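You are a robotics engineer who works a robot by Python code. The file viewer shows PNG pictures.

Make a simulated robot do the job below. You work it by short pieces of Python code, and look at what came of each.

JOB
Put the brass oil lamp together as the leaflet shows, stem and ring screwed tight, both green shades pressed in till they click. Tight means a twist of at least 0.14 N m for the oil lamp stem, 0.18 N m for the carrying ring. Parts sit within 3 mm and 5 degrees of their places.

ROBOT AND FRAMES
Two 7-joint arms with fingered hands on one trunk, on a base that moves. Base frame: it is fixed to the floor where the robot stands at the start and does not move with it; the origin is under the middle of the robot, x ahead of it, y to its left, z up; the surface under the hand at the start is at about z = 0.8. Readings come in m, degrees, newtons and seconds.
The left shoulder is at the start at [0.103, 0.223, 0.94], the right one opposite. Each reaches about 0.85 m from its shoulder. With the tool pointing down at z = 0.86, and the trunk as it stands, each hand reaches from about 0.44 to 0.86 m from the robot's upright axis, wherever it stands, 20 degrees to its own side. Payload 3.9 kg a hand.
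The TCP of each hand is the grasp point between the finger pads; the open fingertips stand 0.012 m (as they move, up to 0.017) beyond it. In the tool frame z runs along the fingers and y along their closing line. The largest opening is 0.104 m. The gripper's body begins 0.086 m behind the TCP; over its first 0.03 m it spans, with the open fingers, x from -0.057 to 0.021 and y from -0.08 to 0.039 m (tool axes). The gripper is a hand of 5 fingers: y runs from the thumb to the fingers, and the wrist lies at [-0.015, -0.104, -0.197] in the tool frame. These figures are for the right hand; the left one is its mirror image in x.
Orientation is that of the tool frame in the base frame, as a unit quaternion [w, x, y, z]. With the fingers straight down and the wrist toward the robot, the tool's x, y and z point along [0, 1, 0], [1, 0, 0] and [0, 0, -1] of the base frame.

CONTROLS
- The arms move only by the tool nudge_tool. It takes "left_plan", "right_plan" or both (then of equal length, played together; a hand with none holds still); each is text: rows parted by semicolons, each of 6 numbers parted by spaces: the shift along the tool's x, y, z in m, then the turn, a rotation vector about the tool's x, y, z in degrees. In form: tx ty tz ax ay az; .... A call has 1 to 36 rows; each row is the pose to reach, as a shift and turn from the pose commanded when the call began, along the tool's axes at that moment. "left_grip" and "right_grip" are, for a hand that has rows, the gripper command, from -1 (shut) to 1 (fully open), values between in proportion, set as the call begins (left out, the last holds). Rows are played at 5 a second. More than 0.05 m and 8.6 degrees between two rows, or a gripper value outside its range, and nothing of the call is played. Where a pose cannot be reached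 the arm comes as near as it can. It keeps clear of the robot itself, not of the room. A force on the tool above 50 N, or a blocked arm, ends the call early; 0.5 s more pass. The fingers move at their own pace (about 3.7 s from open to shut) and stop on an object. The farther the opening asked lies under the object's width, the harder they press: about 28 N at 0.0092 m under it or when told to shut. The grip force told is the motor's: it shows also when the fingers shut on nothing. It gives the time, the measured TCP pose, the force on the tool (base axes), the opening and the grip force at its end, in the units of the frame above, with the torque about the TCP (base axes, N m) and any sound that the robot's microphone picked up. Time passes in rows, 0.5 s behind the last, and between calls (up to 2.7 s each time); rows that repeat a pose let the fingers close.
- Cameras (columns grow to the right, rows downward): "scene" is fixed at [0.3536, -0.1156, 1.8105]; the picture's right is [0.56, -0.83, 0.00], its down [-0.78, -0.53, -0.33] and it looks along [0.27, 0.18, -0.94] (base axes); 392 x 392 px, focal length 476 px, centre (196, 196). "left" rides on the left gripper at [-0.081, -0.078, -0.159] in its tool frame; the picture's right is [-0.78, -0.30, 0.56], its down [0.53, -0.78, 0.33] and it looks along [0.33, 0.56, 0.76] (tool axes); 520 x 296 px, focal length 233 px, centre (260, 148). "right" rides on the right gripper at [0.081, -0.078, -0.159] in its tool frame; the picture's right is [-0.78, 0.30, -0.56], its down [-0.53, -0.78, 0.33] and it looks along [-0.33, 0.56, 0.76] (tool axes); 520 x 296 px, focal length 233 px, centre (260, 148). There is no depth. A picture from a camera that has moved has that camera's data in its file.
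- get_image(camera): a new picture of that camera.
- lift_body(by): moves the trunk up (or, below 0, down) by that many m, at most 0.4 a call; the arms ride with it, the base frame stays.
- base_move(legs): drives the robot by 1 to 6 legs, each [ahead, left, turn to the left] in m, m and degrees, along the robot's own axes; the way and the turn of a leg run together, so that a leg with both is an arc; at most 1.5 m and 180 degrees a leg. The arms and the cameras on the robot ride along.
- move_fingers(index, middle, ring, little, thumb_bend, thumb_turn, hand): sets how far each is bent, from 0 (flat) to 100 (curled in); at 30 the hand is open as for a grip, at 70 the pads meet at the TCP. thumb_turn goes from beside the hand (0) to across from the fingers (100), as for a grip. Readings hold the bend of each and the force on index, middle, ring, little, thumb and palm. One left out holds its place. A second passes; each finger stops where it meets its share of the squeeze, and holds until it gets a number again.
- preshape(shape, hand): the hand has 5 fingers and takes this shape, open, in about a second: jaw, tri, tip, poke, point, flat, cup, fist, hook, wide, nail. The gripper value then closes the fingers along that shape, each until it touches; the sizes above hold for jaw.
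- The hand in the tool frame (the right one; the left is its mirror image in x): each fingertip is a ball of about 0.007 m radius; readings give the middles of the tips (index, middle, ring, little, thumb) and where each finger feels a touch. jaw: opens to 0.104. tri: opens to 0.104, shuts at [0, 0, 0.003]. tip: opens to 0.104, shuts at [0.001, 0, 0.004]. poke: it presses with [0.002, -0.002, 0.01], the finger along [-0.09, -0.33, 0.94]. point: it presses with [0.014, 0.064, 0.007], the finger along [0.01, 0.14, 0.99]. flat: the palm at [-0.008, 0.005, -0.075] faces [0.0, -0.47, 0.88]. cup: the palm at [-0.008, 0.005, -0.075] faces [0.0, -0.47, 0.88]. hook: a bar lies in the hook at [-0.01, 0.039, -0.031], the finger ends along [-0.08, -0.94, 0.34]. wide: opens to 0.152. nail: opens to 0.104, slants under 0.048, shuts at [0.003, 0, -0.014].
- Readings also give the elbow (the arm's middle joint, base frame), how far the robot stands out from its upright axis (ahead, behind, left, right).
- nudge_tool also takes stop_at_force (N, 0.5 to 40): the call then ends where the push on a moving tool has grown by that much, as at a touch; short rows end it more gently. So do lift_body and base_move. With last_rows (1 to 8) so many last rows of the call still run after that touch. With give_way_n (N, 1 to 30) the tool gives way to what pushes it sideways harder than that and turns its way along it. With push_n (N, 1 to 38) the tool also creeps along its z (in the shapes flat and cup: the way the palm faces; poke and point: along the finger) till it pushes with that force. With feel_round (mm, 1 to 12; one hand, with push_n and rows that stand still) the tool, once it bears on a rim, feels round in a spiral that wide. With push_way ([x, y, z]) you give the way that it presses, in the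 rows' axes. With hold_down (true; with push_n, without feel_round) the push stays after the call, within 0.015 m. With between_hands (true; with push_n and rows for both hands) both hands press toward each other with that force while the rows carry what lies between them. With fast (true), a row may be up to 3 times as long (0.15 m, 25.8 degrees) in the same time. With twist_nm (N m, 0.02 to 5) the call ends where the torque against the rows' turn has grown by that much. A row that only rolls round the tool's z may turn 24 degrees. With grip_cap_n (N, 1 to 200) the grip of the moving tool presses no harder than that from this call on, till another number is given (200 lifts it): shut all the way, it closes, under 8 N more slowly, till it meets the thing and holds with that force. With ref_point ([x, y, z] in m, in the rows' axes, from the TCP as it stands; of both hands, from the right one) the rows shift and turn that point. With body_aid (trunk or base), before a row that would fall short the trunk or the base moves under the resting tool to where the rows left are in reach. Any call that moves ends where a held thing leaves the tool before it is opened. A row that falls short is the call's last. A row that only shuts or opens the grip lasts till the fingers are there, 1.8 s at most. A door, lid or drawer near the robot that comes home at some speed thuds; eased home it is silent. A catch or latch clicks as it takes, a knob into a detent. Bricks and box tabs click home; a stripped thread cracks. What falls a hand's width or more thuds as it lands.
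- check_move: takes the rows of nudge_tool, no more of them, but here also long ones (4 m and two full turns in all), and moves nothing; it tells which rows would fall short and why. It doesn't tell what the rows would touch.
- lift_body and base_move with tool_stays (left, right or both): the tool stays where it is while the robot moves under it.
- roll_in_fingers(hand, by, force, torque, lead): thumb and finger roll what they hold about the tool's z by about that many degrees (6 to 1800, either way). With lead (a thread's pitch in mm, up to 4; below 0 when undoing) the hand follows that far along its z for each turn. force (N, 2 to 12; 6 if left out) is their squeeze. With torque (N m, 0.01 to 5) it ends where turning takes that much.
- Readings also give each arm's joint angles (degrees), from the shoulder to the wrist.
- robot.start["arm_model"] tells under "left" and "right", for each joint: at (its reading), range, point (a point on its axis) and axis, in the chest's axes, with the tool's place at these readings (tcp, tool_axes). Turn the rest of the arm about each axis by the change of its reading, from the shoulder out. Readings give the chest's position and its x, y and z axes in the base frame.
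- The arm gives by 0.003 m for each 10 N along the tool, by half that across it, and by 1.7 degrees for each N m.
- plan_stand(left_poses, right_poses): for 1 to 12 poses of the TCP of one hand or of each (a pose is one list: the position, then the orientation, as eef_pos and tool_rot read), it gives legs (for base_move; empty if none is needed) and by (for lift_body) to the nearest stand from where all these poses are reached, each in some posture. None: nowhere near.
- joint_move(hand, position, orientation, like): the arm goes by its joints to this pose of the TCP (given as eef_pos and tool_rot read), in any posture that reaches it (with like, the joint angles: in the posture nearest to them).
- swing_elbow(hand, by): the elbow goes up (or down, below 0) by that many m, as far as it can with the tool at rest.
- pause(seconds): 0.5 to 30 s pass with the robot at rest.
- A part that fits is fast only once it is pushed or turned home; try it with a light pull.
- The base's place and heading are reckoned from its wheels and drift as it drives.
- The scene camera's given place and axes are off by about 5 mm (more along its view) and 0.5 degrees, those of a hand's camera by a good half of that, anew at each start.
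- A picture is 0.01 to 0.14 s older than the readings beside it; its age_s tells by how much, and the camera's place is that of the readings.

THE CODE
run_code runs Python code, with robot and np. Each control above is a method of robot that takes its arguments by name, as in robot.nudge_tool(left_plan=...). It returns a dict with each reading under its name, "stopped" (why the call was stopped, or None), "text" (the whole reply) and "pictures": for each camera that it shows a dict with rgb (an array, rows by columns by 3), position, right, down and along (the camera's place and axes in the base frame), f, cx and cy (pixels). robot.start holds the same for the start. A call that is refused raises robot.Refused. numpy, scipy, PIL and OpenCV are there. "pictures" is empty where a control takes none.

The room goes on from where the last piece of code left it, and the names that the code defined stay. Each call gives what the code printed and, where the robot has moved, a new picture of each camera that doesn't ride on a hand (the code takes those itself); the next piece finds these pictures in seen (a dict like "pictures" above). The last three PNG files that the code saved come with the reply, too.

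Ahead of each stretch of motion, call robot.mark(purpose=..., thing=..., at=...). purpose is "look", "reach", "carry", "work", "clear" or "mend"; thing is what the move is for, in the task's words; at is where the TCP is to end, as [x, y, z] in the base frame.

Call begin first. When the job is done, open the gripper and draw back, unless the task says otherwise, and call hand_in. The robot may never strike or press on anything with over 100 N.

Request:
begin()

```text
The code runs in /workdir/runs/start0.
t: 0.0
left_eef_pos: [0.5085, 0.3142, 1.0558]
left_tool_rot: [-0.001, 0.707, 0.707, -0.001]
left_contact_force: [-0.3, 0.2, -0.5]
left_torque: [-0.01, 0.01, 0.0]
left_gripper_width: 0.1037
left_grasp_force: 0.1
left_shape: jaw
left_bend: [30.0, 30.0, 30.0, 30.0, 30.0, 97.0]
left_finger forces: [0.0, 0.1, 0.1, 0.1, 0.1, 0.1]
left_fingertips: [[-0.0057, 0.0577, 0.0035], [0.011, 0.0592, 0.0043], [0.0276, 0.0602, 0.0003], [0.0433, 0.0562, -0.0192], [-0.0005, -0.0589, 0.0027]]
left_joint angles: [127.0, 54.0, -49.7, 97.3, 81.1, -115.3, 37.3]
left_elbow: [0.293, 0.4786, 1.0147]
right_eef_pos: [0.4119, -0.1445, 1.0807]
right_tool_rot: [0.0, 0.707, 0.707, 0.0]
right_contact_force: [-0.5, 0.8, 0.0]
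right_torque: [-0.04, -0.01, -0.03]
right_gripper_width: 0.1037
right_grasp_force: 0.0
right_shape: jaw
right_bend: [30.0, 30.0, 30.0, 30.0, 30.0, 97.0]
right_finger forces: [0.0, 0.1, 0.1, 0.0, 0.1, 0.1]
right_fingertips: [[0.0072, 0.0585, 0.0031], [-0.0114, 0.0589, 0.0035], [-0.0279, 0.0582, 0.0003], [-0.0428, 0.0567, -0.0193], [0.0004, -0.0585, 0.0017]]
right_joint angles: [148.2, 38.8, -63.9, 108.7, 100.9, -115.3, 72.8]
right_elbow: [0.3059, -0.4136, 1.1148]
trunk travel left (down, up): [-0.083, 0.309]
robot x, y, heading: [-0.0009, -0.0038, 0.0]
stands out: [0.585, 0.45, 0.558, 0.488]
chest position: [0.0694, 0.0014, 0.9516]
chest axes: [[0.9433, -0.0002, -0.3319], [0.0, 1.0, -0.0006], [0.3319, 0.0006, 0.9433]]
at 0 s; pictures: scene
```

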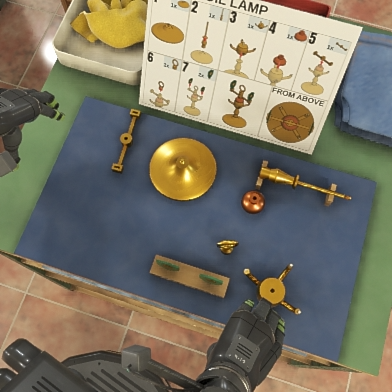

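```python
from PIL import Image
import cv2, json
def save(p,name,scale=1,crop=None):
    a=p['rgb'] if isinstance(p,dict) else p
    im=Image.fromarray(np.asarray(a).astype(np.uint8))
    if crop: im=im.crop(crop)
    im=im.resize((int(im.width*scale),int(im.height*scale)),Image.LANCZOS)
    im.save(name)
def pic(c):
    r=robot.get_image(camera=c)
    return r['pictures'][c]
print(robot.start.keys())
print(robot.start['arm_model'])
S=pic('scene');L=pic('left');R=pic('right')
for p in (S,L,R): print({k:v for k,v in p.items() if k!='rgb'})
save(S,'s.png',3);save(L,'l.png',2);save(R,'r.png',2)
```

```text
dict_keys(['stopped', 'text', 't', 'left_eef_pos', 'left_tool_rot', 'left_contact_force', 'left_torque', 'left_gripper_width', 'left_grasp_force', 'left_shape', 'left_bend', 'left_finger forces', 'left_fingertips', 'left_joint angles', 'left_elbow', 'right_eef_pos', 'right_tool_rot', 'right_contact_force', 'right_torque', 'right_gripper_width', 'right_grasp_force', 'right_shape', 'right_bend', 'right_finger forces', 'right_fingertips', 'right_joint angles', 'right_elbow', 'trunk travel left (down, up)', 'robot x, y, heading', 'stands out', 'chest position', 'chest axes', 'pictures', 'arm_model'])
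{'left': {'at': [127.04, 54.04, -49.74, 97.34, 81.06, -115.31, 37.31], 'range': [[-66.0, 170.0], [-23.0, 147.0], [-147.0, 147.0], [2.0, 144.0], [-164.0, 164.0], [-115.0, 115.0], [-172.0, 172.0]], 'point': [[0.0374, 0.1529, 0.0001], [0.0374, 0.2224, 0.0002], [0.0833, 0.302, 0.0351], [0.1926, 0.4786, 0.1344], [0.2061, 0.4404, 0.2245], [0.2146, 0.3277, 0.3963], [0.2604, 0.3277, 0.3659]], 'axis': [[0.0002, -1.0, -0.0006], [-0.6044, -0.0006, 0.7967], [-0.4677, -0.8093, -0.3554], [0.878, -0.3791, -0.2921], [-0.0411, 0.5484, -0.8352], [-0.3345, -0.7952, -0.5057], [-0.8336, -0.0006, 0.5524]], 'slides': [False, False, False, False, False, False, False], 'tcp': [0.3788, 0.3128, 0.2451], 'tool_axes': [[-0.0004, 1.0, 0.0006], [0.9428, 0.0002, 0.3332], [0.3332, 0.0007, -0.9428]]}, 'right': {'at': [148.23, 38.82, -63.87, 108.73, 100.92, -115.27, 72.79], 'range': [[-66.0, 170.0], [-23.0, 147.0], [-147.0, 147.0], [2.0, 144.0], [-164.0, 164.0], [-115.0, 115.0], [-172.0, 172.0]], 'point': [[0.0375, -0.1541, -0.0001], [0.0375, -0.2237, -0.0001], [0.0776, -0.2853, 0.0651], [0.1697, -0.4151, 0.2313], [0.1569, -0.339, 0.293], [0.1143, -0.1615, 0.3876], [0.1602, -0.1615, 0.3572]], 'axis': [[0.0002, -1.0, -0.0006], [0.8515, 0.0005, -0.5243], [0.4086, -0.6272, 0.6631], [-0.9092, -0.3435, 0.2354], [-0.2071, 0.8634, 0.4601], [0.527, -0.2978, 0.796], [0.8338, -0.0002, -0.5521]], 'slides': [False, False, False, False, False, False, False], 'tcp': [0.2786, -0.1464, 0.2365], 'tool_axes': [[0.0013, 1.0, 0.0016], [0.9427, -0.0018, 0.3336], [0.3336, 0.001, -0.9427]]}}
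{'position': array([ 0.3536, -0.1156,  1.8105]), 'right': array([ 0.5575, -0.8302,  0.    ]), 'down': array([-0.7845, -0.5269, -0.327 ]), 'along': array([ 0.2715,  0.1823, -0.945 ]), 'f': 476.4, 'cx': 196.0, 'cy': 196.0, 'age_s': 0.022}
{'position': array([0.4316, 0.233 , 1.2159]), 'right': array([-0.2951, -0.7774, -0.5555]), 'down': array([-0.7782,  0.5329, -0.3323]), 'along': array([ 0.5544,  0.3341, -0.7623]), 'f': 233.1, 'cx': 260.0, 'cy': 148.0, 'age_s': 0.034}
{'position': array([ 0.3356, -0.0642,  1.2422]), 'right': array([ 0.295 , -0.7775,  0.5554]), 'down': array([-0.7785, -0.5326, -0.3321]), 'along': array([ 0.554 , -0.3345, -0.7624]), 'f': 233.1, 'cx': 260.0, 'cy': 148.0, 'age_s': 0.03}
at 0 s; pictures: s.png, l.png, r.png
```

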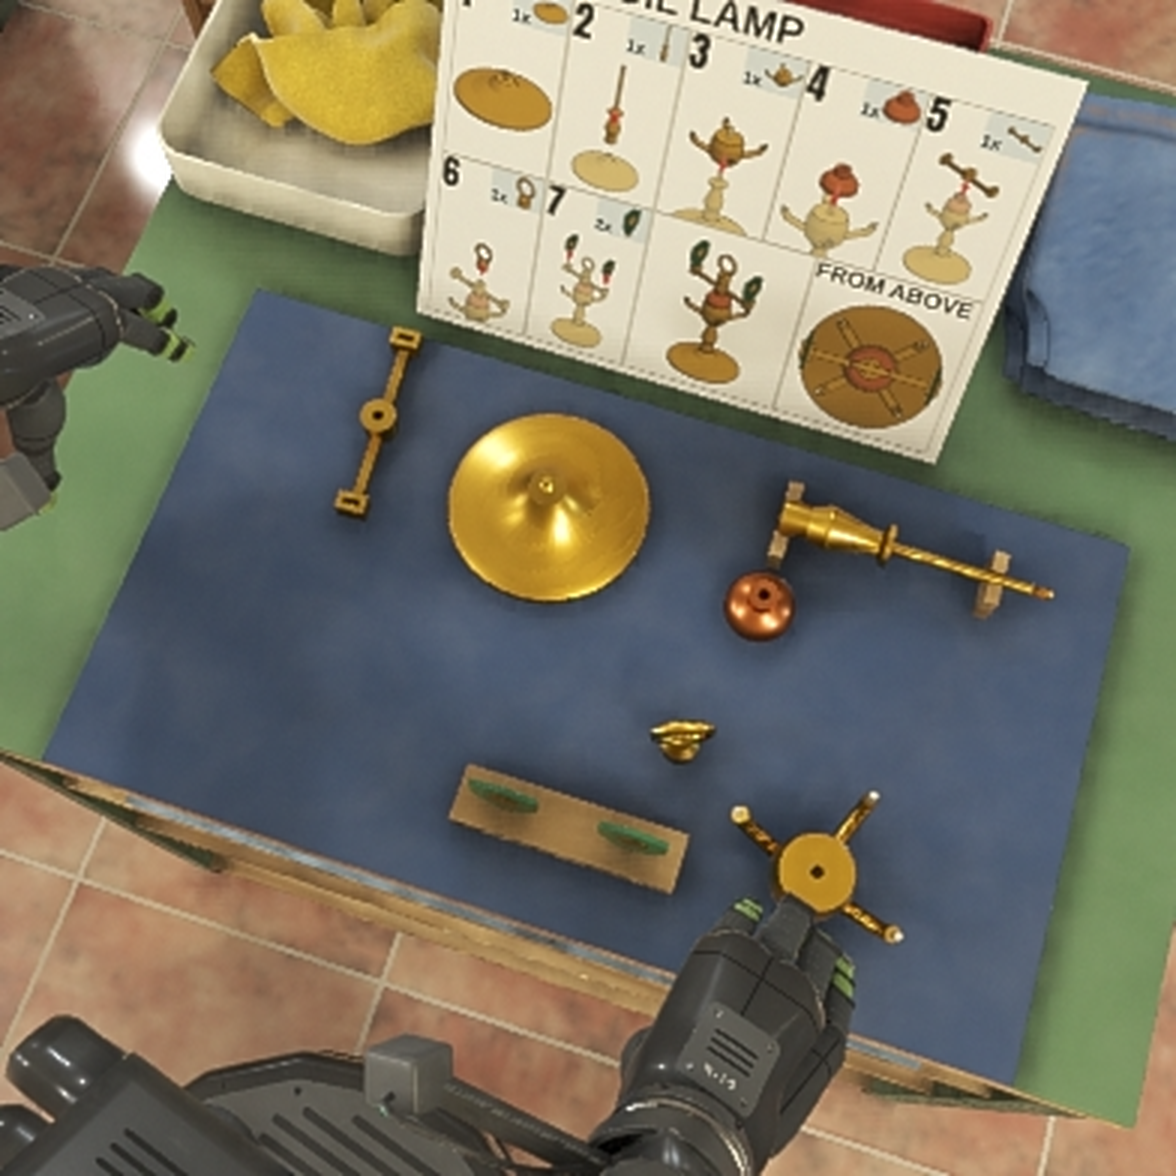

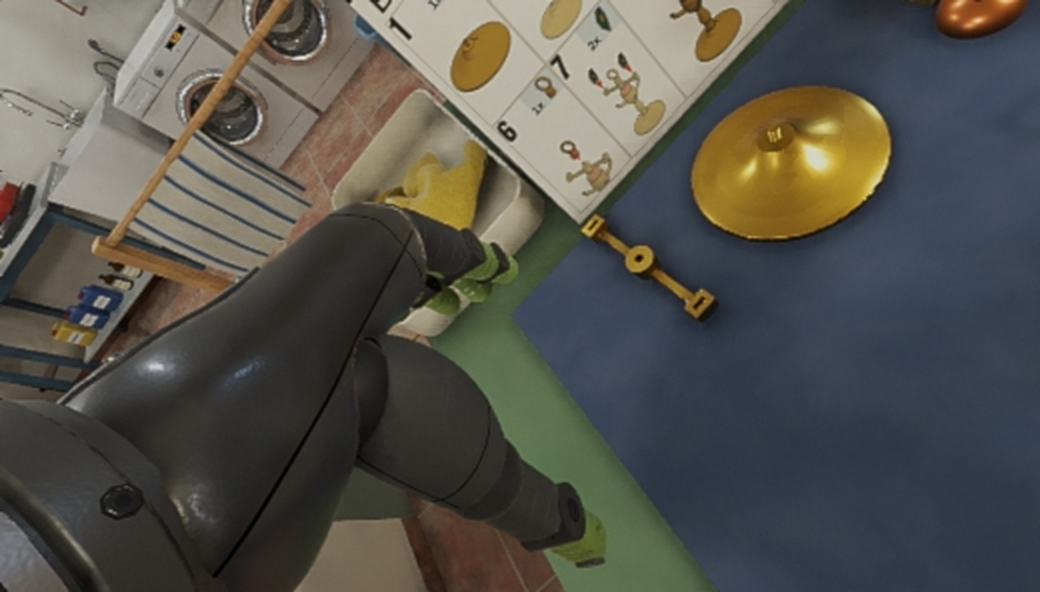

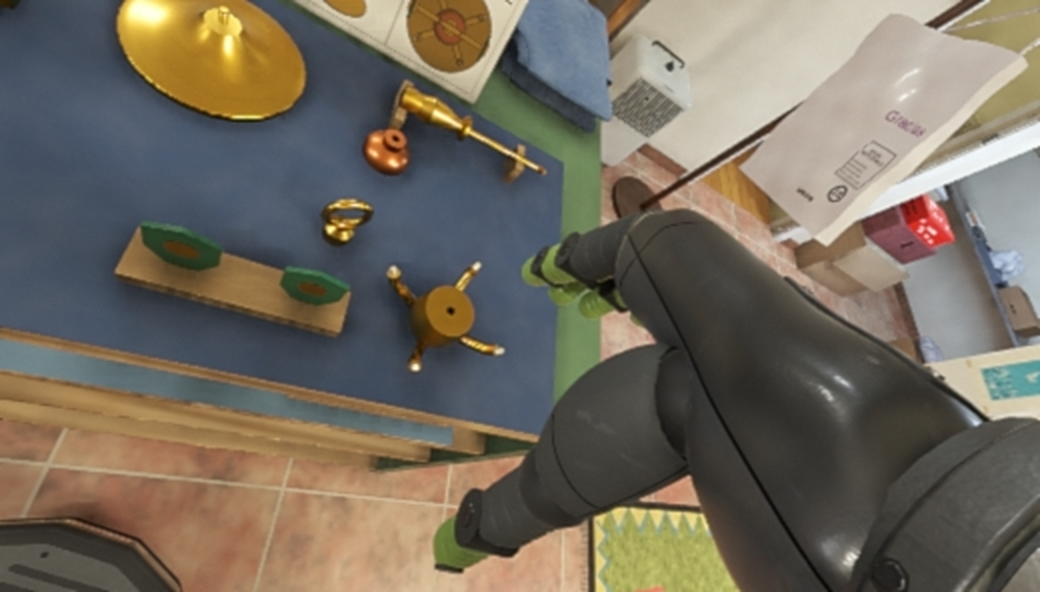

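```python
def avg(c,n=6):
    ps=[pic(c) for _ in range(n)]
    p=dict(ps[0]); p['rgb']=np.mean([q['rgb'].astype(float) for q in ps],0)
    return p
S=avg('scene');L=avg('left');R=avg('right')
S0,L0,R0=S,L,R
save(S,'a.png',9,(135,0,255,125));save(S,'b.png',9,(235,10,365,160));save(L,'c.png',5,(160,0,420,170))
```

```text
at 0 s; pictures: a.png, b.png, c.png
```

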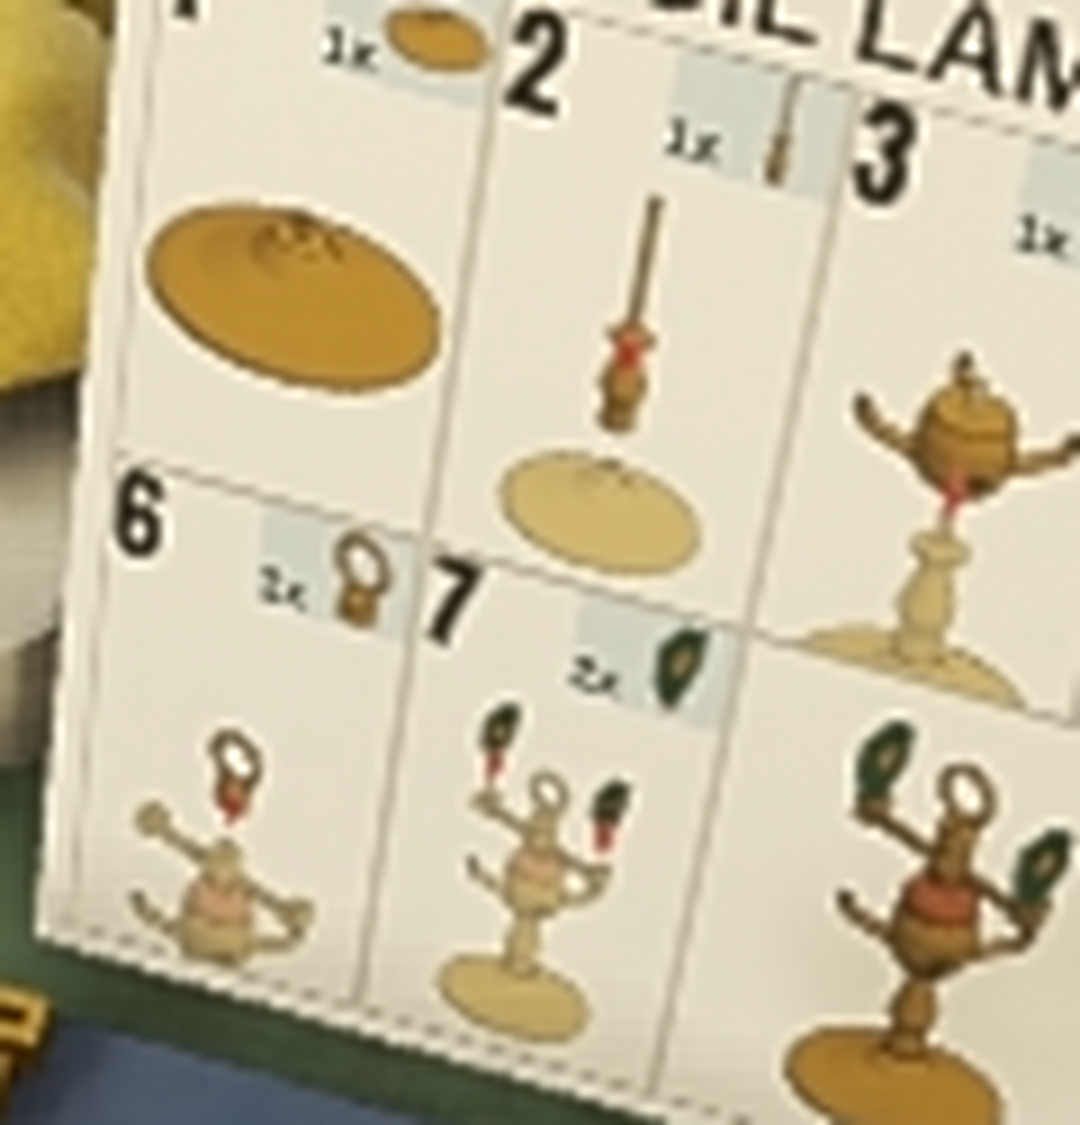

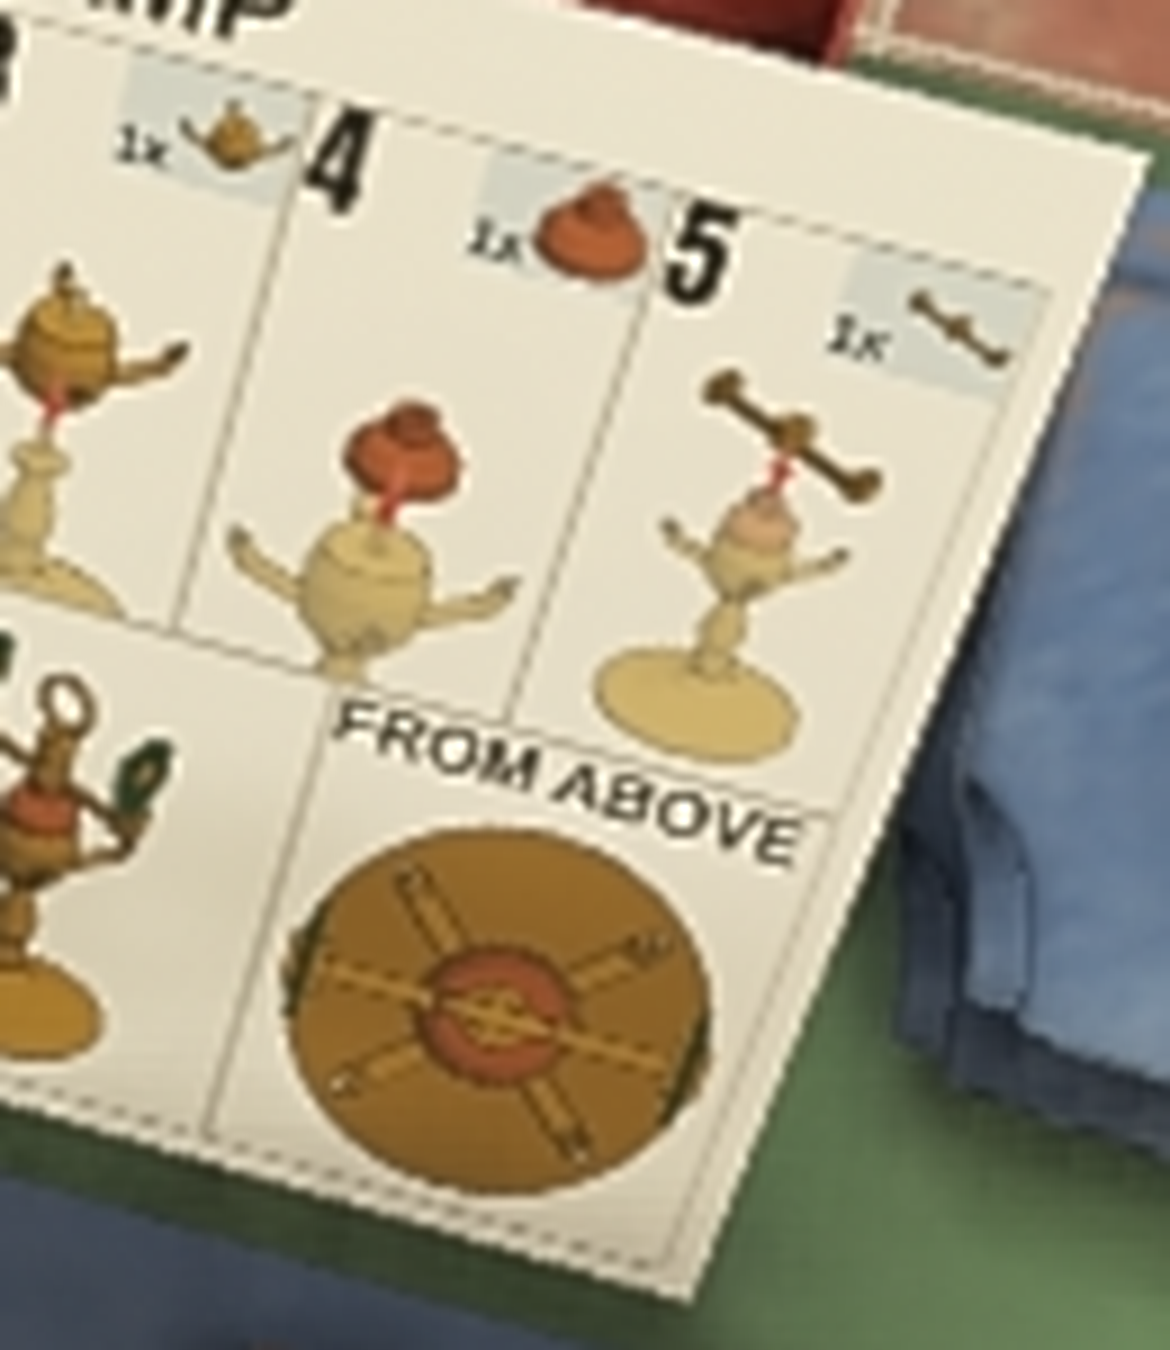

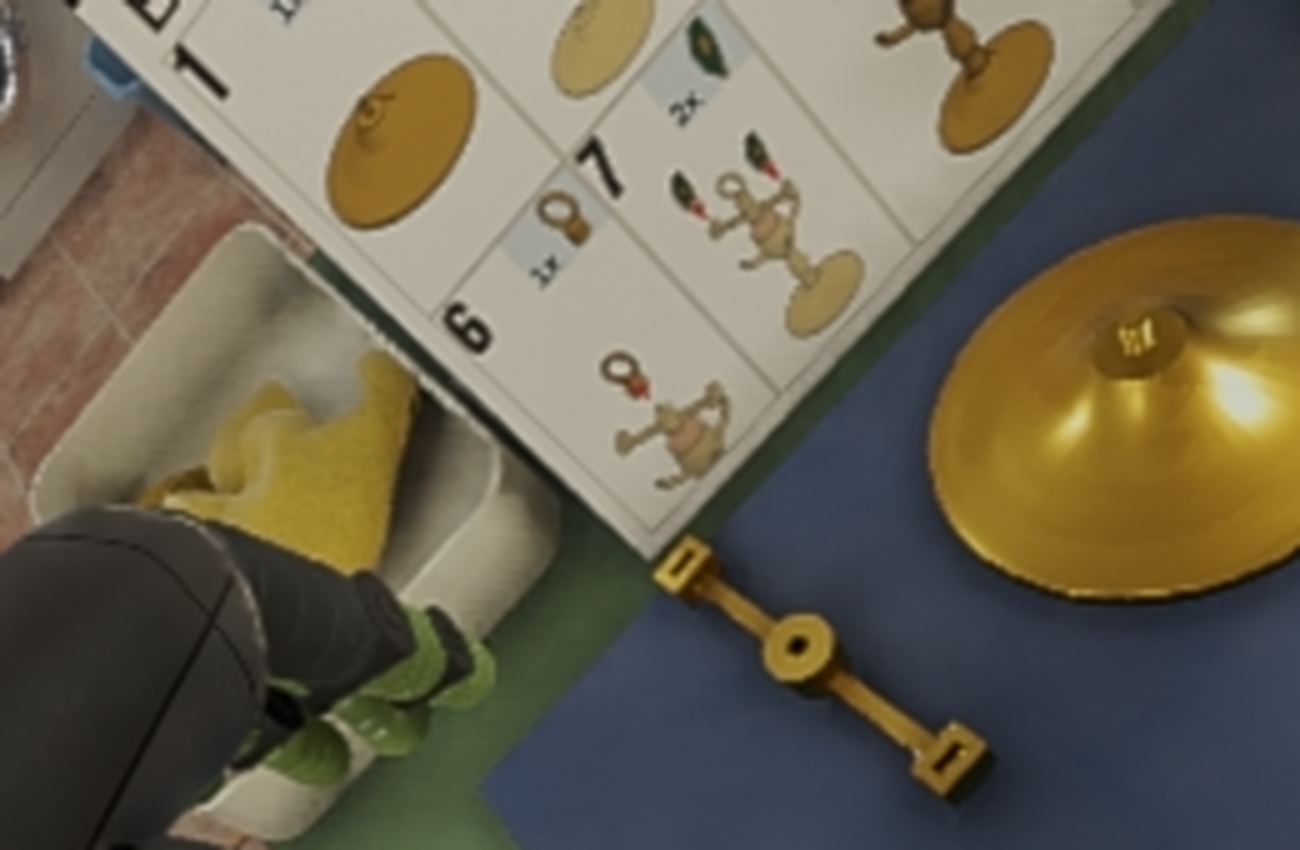

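```python
save(S,'a.png',9,(230,145,365,230));save(S,'b.png',7,(140,225,315,330));save(R,'c.png',6,(50,0,290,200))
```

```text
at 0 s; pictures: a.png, b.png, c.png
```

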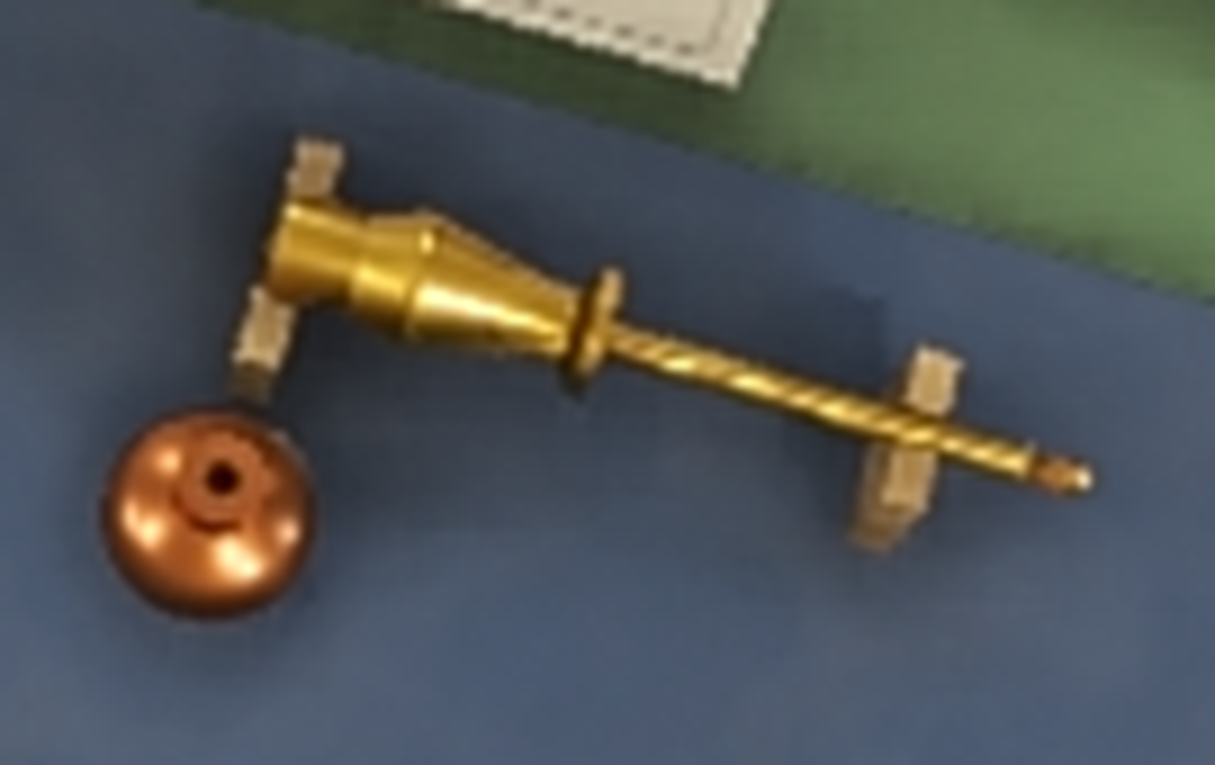

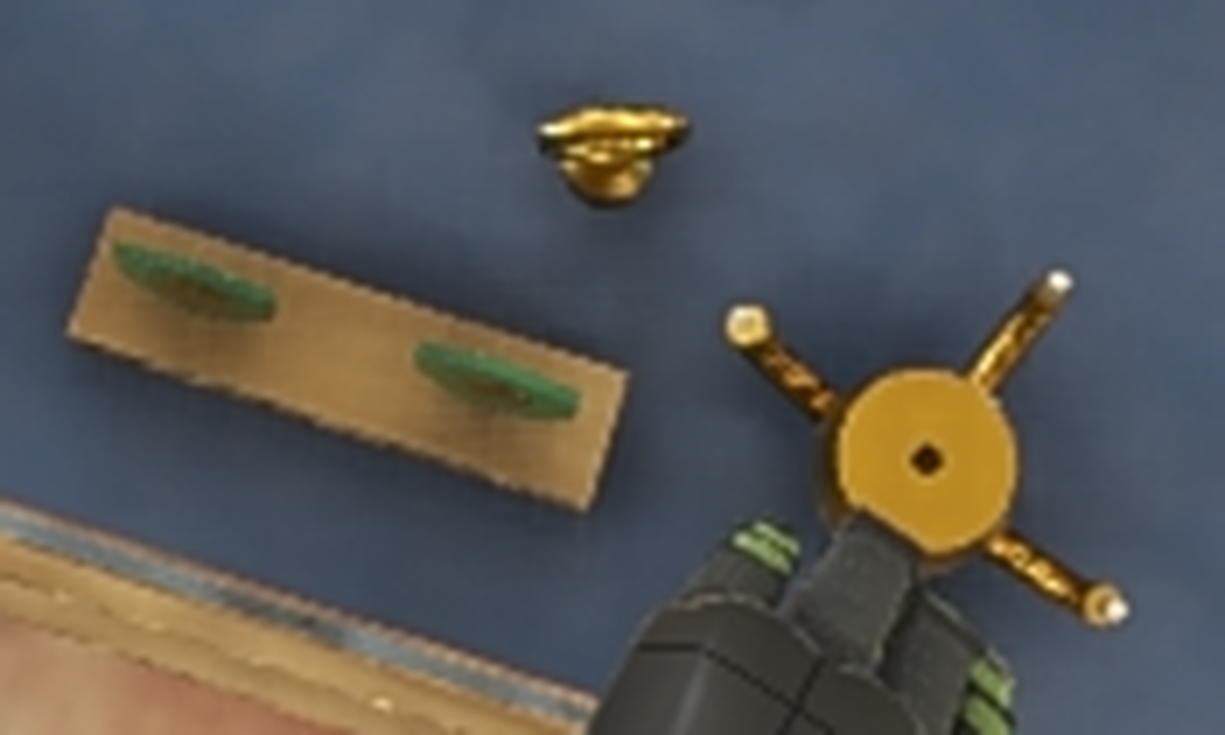

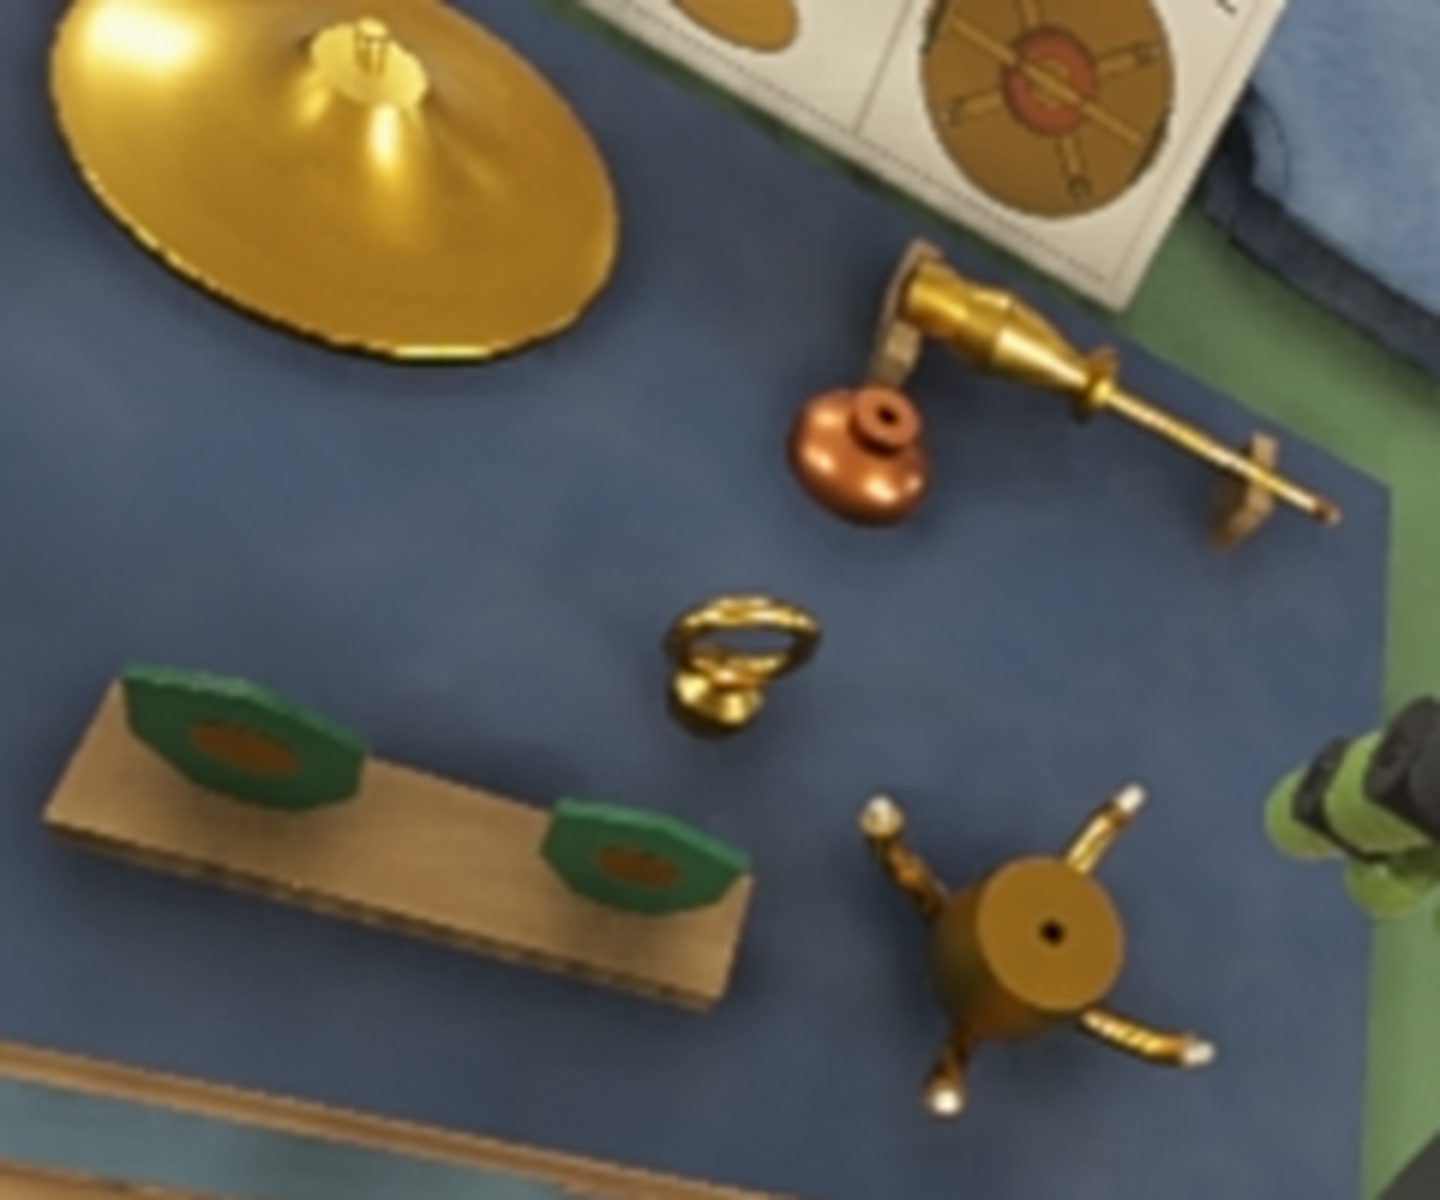

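```python
from scipy.spatial.transform import Rotation as Rot
np.set_printoptions(precision=4,suppress=True,linewidth=160)
def ray(p,uv):
    d=np.array(p['along'])+np.array(p['right'])*(uv[0]-p['cx'])/p['f']+np.array(p['down'])*(uv[1]-p['cy'])/p['f']
    return np.array(p['position']),d/np.linalg.norm(d)
def onz(p,uv,z):
    o,d=ray(p,uv); return o+d*(z-o[2])/d[2]
def proj(p,X):
    v=np.asarray(X)-np.array(p['position']); z=v@np.array(p['along'])
    return np.stack([p['cx']+p['f']*(v@np.array(p['right']))/z,p['cy']+p['f']*(v@np.array(p['down']))/z],-1)
def tri(*obs):
    A=np.zeros((3,3));b=np.zeros(3)
    for p,uv in obs:
        o,d=ray(p,uv);M=np.eye(3)-np.outer(d,d);A+=M;b+=M@o
    X=np.linalg.solve(A,b)
    e=[np.linalg.norm(np.cross(X-ray(p,uv)[0],ray(p,uv)[1])) for p,uv in obs]
    return X,np.array(e)
def cv(crop,s): return lambda x,y:(crop[0]+x/s,crop[1]+y/s)
a=cv((230,145),9);b=cv((140,225),7);c=cv((50,0),6);s3=cv((0,0),3);l5=cv((160,0),5)
SR={'caphole':(a(222,479),c(885,415)),'stemtip':(a(1092,477),c(1337,517)),'collar':(a(597,328),c(1095,385)),'stembot':(a(278,245),c(912,285)),
'leaf':(a(737,88),c(1122,312)),'fonthole':(b(927,459),c(1051,932)),'sp1':(b(745,324),c(879,812)),'sp2':(b(1060,281),c(1132,797)),'sp3':(b(1116,608),c(1200,1052)),
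'bl1':(b(114,206),c(120,680)),'bl2':(b(629,373),c(755,875)),'bl3':(b(586,513),c(718,1000)),'bl4':(b(66,332),c(45,815)),'ringtop':(b(615,112),c(748,605)),
'stud':(s3(546,484),c(372,27)),'mat':(s3(1129,548),c(1392,490))}
for k,(u,v) in SR.items(): print(k,*tri((S,u),(R,v)))
SL={'armhole':(s3(378,415),l5(798,646)),'armA':(s3(405,338),l5(682,568)),'armB':(s3(351,501),l5(951,757)),'stud':(s3(546,484),l5(1137,328)),'mat':(s3(257,290),l5(480,792)),'leaf':(s3(418,311),l5(648,560))}
for k,(u,v) in SL.items(): print(k,*tri((S,u),(L,v)))
print(tri((L,l5(1137,328)),(R,c(372,27))))
save(S,'a.png',10,(100,100,225,210));save(L,'b.png',8,(280,30,460,170));save(R,'c.png',10,(50,0,170,70))
```

```text
caphole [ 0.6932 -0.0376  0.8552] [0.0004 0.0004]
stemtip [ 0.8108 -0.2081  0.8485] [0.0005 0.0005]
collar [ 0.7773 -0.092   0.8507] [0.0005 0.0005]
stembot [ 0.7503 -0.0184  0.8574] [0.0008 0.0008]
leaf [ 0.8713 -0.0879  0.8112] [0.0006 0.0006]
fonthole [ 0.5446 -0.1664  0.8729] [0.0009 0.0009]
sp1 [ 0.5484 -0.104   0.8721] [0.0011 0.0011]
sp2 [ 0.6099 -0.173   0.8661] [0.0002 0.0002]
sp3 [ 0.5405 -0.2311  0.8651] [0.0011 0.0011]
bl1 [0.4804 0.0657 0.8468] [0.0017 0.0017]
bl2 [ 0.5225 -0.0844  0.8476] [0.0001 0.0001]
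bl3 [ 0.4821 -0.0948  0.8512] [0.0012 0.0012]
bl4 [0.4422 0.0548 0.8517] [0.0019 0.0019]
ringtop [ 0.5766 -0.0418  0.8833] [0.0007 0.0007]
stud [0.6685 0.1294 0.8833] [0.0017 0.0017]
mat [ 0.8878 -0.2401  0.8192] [0.0003 0.0003]
armhole [0.6523 0.2708 0.859 ] [0.0004 0.0004]
armA [0.7179 0.2953 0.8497] [0.0012 0.0012]
armB [0.588  0.2478 0.8565] [0.0006 0.0006]
stud [0.6704 0.133  0.8765] [0.0003 0.0003]
mat [0.6926 0.4196 0.8362] [0.0027 0.0027]
leaf [0.7519 0.3111 0.8249] [0.0018 0.0018]
(array([0.6741, 0.1319, 0.8751]), array([0.002, 0.002]))
at 0 s; pictures: a.png, b.png, c.png
```

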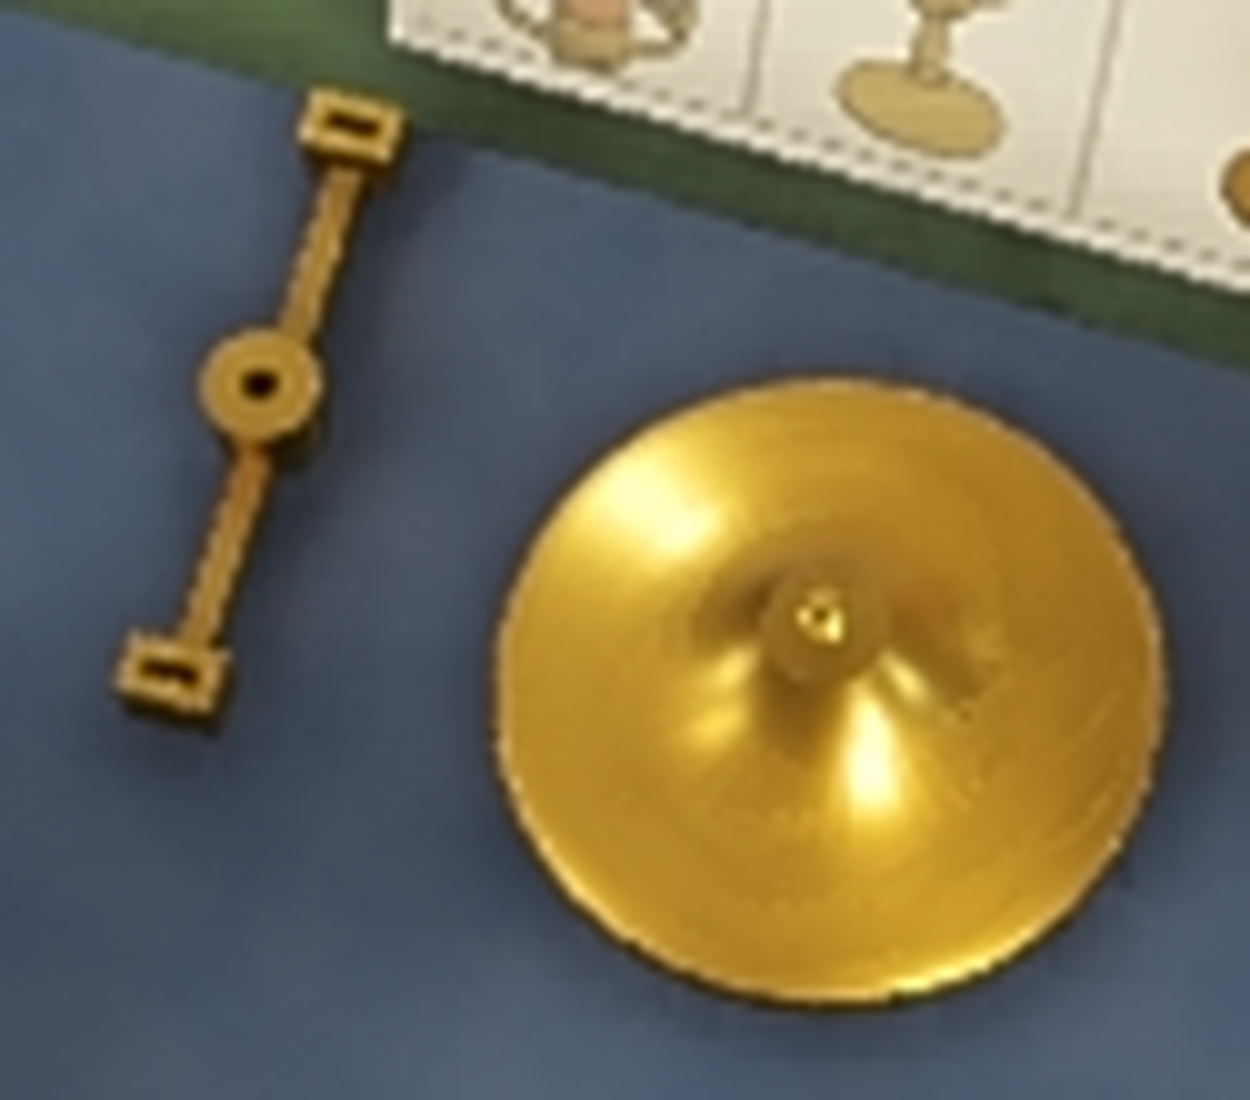

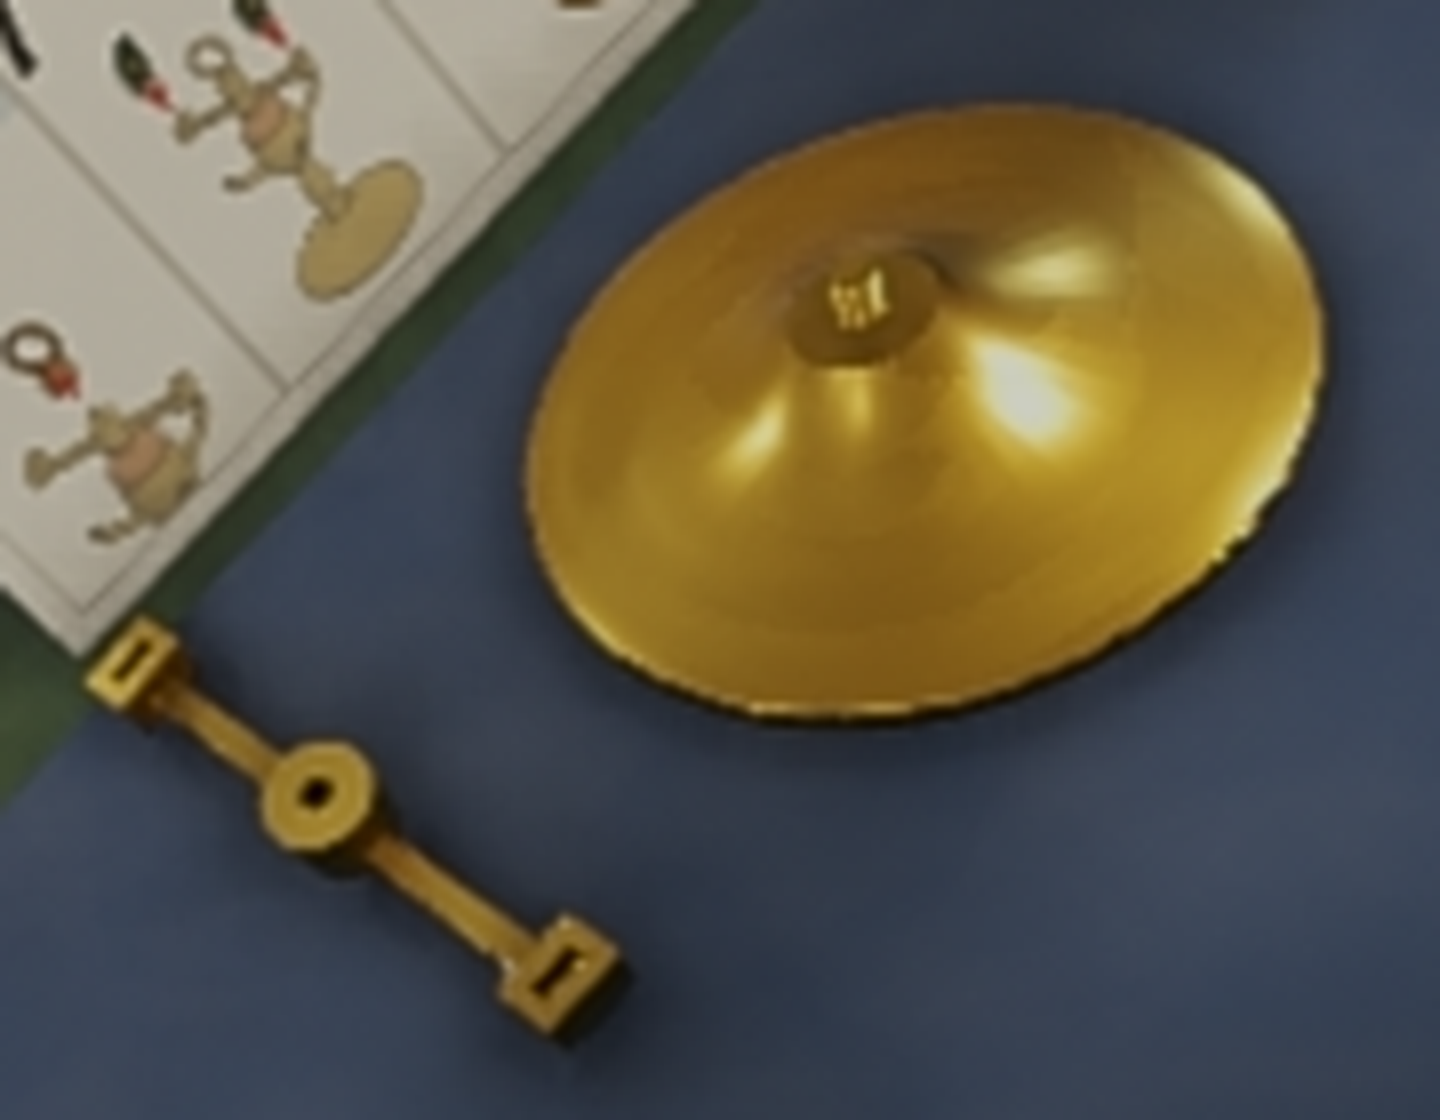

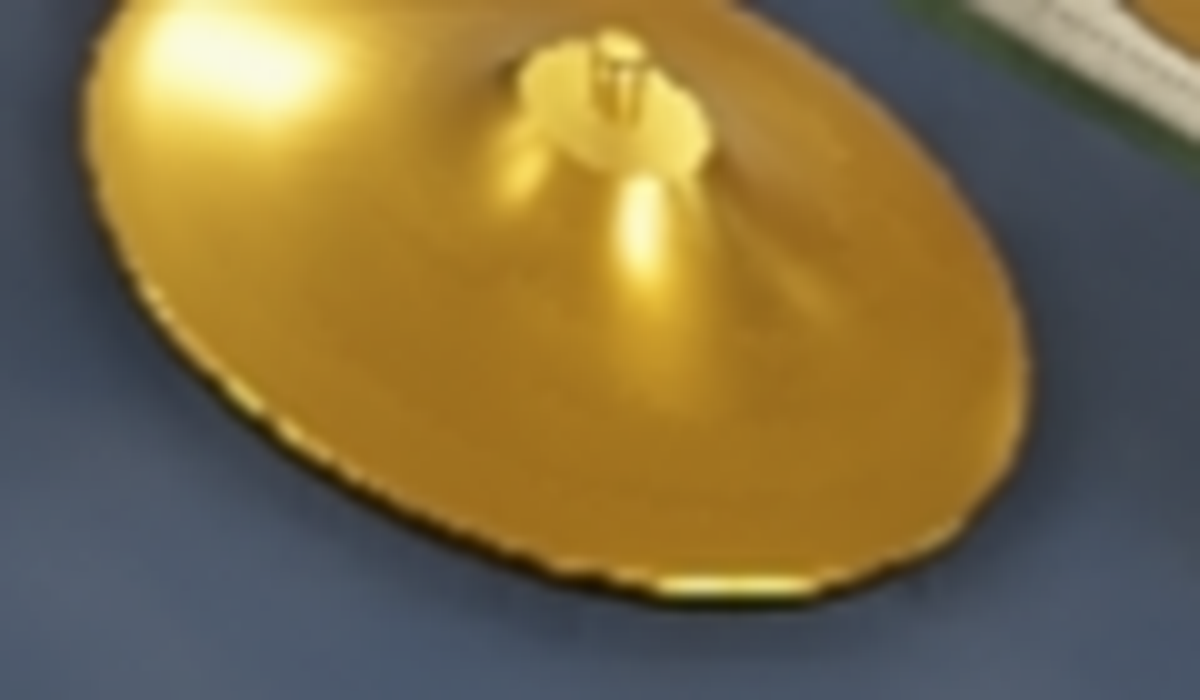

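```python
r=robot.get_image(camera='scene'); print(r['text']); print(r.keys())
def Q2R(q): return Rot.from_quat([q[1],q[2],q[3],q[0]]).as_matrix()
def R2Q(M):
    q=Rot.from_matrix(M).as_quat(); return [float(q[3]),float(q[0]),float(q[1]),float(q[2])]
def rv(ax,deg): ax=np.array(ax,float); return Rot.from_rotvec(ax/np.linalg.norm(ax)*np.radians(deg)).as_matrix()
RD=np.array([[0,1,0],[1,0,0],[0,0,-1.]])
def down(yaw): return rv([0,0,1],yaw)@RD
for uv in [(45,760),(1015,1085),(1129,548),(257,290),(0,748),(1135,1125)]: print(onz(S,s3(*uv),0.826))
for uv in [(330,1052),(500,1130)]: print('base',onz(S,s3(*uv),0.28))
# leaflet features
print('leaf fig1',*tri((S,s3(502,98)),(L,l5(402,142))))
print('leaf 7',*tri((S,s3(556,199)),(L,l5(600,167))))
print('leaf 1',*tri((S,s3(451,171)),(L,l5(467,329))))
print('leaf top view',*tri((S,s3(871,367)),(R,c(1050,80))))
```

```text
taken
dict_keys(['stopped', 'text', 'taken', 'pictures'])
[0.3189 0.3188 0.826 ]
[ 0.5073 -0.3471  0.826 ]
[ 0.8843 -0.2389  0.826 ]
[0.6971 0.4283 0.826 ]
[0.3078 0.3506 0.826 ]
[ 0.5289 -0.423   0.826 ]
base [0.2315 0.119  0.28  ]
base [ 0.2672 -0.0675  0.28  ]
leaf fig1 [0.8558 0.2908 0.982 ] [0.0039 0.0039]
leaf 7 [0.8391 0.2371 0.9285] [0.0021 0.0021]
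leaf 1 [0.8159 0.3125 0.929 ] [0.0029 0.0029]
leaf top view [ 0.8832 -0.0119  0.869 ] [0.0009 0.0009]
at 0 s; pictures: none, as the robot has not moved
```

```python
AM=robot.start['arm_model']; st=robot.start
def fk(h,q,st_=None,allp=False):
    s=st_ or st; m=AM[h]
    Rm=np.eye(3);t=np.zeros(3);pts=[]
    for i in range(7):
        p=np.array(m['point'][i]);pts.append(Rm@p+t)
        Ri=rv(m['axis'][i],q[i]-m['at'][i])
        t=t+Rm@(p-Ri@p);Rm=Rm@Ri
    C=np.array(s['chest axes']).T;c0=np.array(s['chest position'])
    P=C@(Rm@np.array(m['tcp'])+t)+c0;O=C@Rm@np.array(m['tool_axes']).T
    if allp: return P,O,[C@p+c0 for p in pts]
    return P,O
from scipy.optimize import least_squares
def ik(h,P,O,q0=None,st_=None,w=0.00002):
    m=AM[h];lo,hi=np.array(m['range']).T
    q0=np.clip(np.array(q0 if q0 is not None else (st_ or st)[h+'_joint angles'],float),lo+.1,hi-.1)
    def f(q):
        p,o=fk(h,q,st_);return np.r_[p-P,0.2*Rot.from_matrix(o@O.T).as_rotvec(),w*(q-q0)]
    s=least_squares(f,q0,bounds=(lo,hi));return s.x,np.linalg.norm(s.fun[:6])
print(fk('left',st['left_joint angles']),fk('right',st['right_joint angles']))
sb=onz(S,a(278,245),0.852);stp=onz(S,a(1092,477),0.852);u=(stp-sb);print(sb,stp,np.linalg.norm(u));u/=np.linalg.norm(u)
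yaw=np.degrees(np.arctan2(u[0],-u[1]));print(yaw)
G=sb+u*0.04
FOOT=np.array([0.672,0.131,0.868])
def pose(P,O): return [float(x) for x in P]+R2Q(O)
for th in (0,15,30,45):
    O=down(yaw)@rv([0,1,0],th)
    print(th,O[:,2])
    for h in ('left','right'):
        print('  ',h,ik(h,G,O),robot.plan_stand(**{h+'_poses':[pose(G,O)]})['text'])
```

```text
(array([0.5082, 0.314 , 1.0568]), array([[ 0.001 ,  0.9999,  0.0008],
       [ 1.    , -0.0009, -0.0008],
       [-0.0008,  0.0008, -0.9999]])) (array([ 0.4109, -0.145 ,  1.0821]), array([[ 0.0026,  1.    ,  0.0009],
       [ 1.    , -0.0027, -0.    ],
       [ 0.0001,  0.0009, -1.    ]]))
[ 0.7526 -0.017   0.852 ] [ 0.8093 -0.2074  0.852 ] 0.1986298224651053
16.599540898977306
0 [ 0.  0. -1.]
   left (array([119.724 , -23.    , -82.7092,   9.4204,  60.211 , -74.8416,  50.7622]), np.float64(0.004487563277470928)) legs: [[0.075, -0.075, 0.0], [0.0, 0.0, -15.0]]
by: 0.0
   right (array([117.5615,  11.9397, -83.4936,  50.4084,  76.6735, -67.3178,  23.913 ]), np.float64(2.5404097912787608e-05)) legs: [[0.075, 0.075, 0.0]]
by: 0.0
15 [-0.0739  0.248  -0.9659]
   left (array([119.663 , -23.    , -89.7277,  15.3111,  57.8808, -80.3735,  49.745 ]), np.float64(0.029691315944856644)) legs: [[0.15, -0.15, 0.0]]
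by: 0.0
   right (array([113.261 ,  15.2647, -75.4303,  48.3855,  84.4428, -64.7694,  20.9028]), np.float64(2.7002285621213492e-05)) legs: [[0.075, 0.0, 0.0], [0.0, 0.0, 15.0]]
by: 0.0
30 [-0.1428  0.4792 -0.866 ]
   left (array([118.3179, -23.    , -89.9401,  20.474 ,  49.0219, -85.9565,  45.9744]), np.float64(0.05453831685231976)) legs: [[0.15, -0.15, 0.0]]
by: 0.0
   right (array([108.2313,  17.2398, -67.0015,  45.3691,  92.5821, -63.1166,  17.1225]), np.float64(2.9701173109285172e-05)) legs: [[0.075, 0.0, 0.0], [0.0, 0.0, 15.0]]
by: 0.0
45 [-0.202   0.6776 -0.7071]
   left (array([116.1551, -23.    , -89.9836,  25.0635,  39.3744, -91.0535,  39.975 ]), np.float64(0.07787015134595525)) legs: [[0.15, -0.225, 0.0]]
by: 0.0
   right (array([102.8883,  17.6951, -58.2081,  41.3667, 100.7564, -62.5797,  12.8795]), np.float64(3.354559699150392e-05)) legs: [[0.075, 0.0, 0.0], [0.0, 0.0, 15.0]]
by: 0.0
at 0 s; pictures: scene
```

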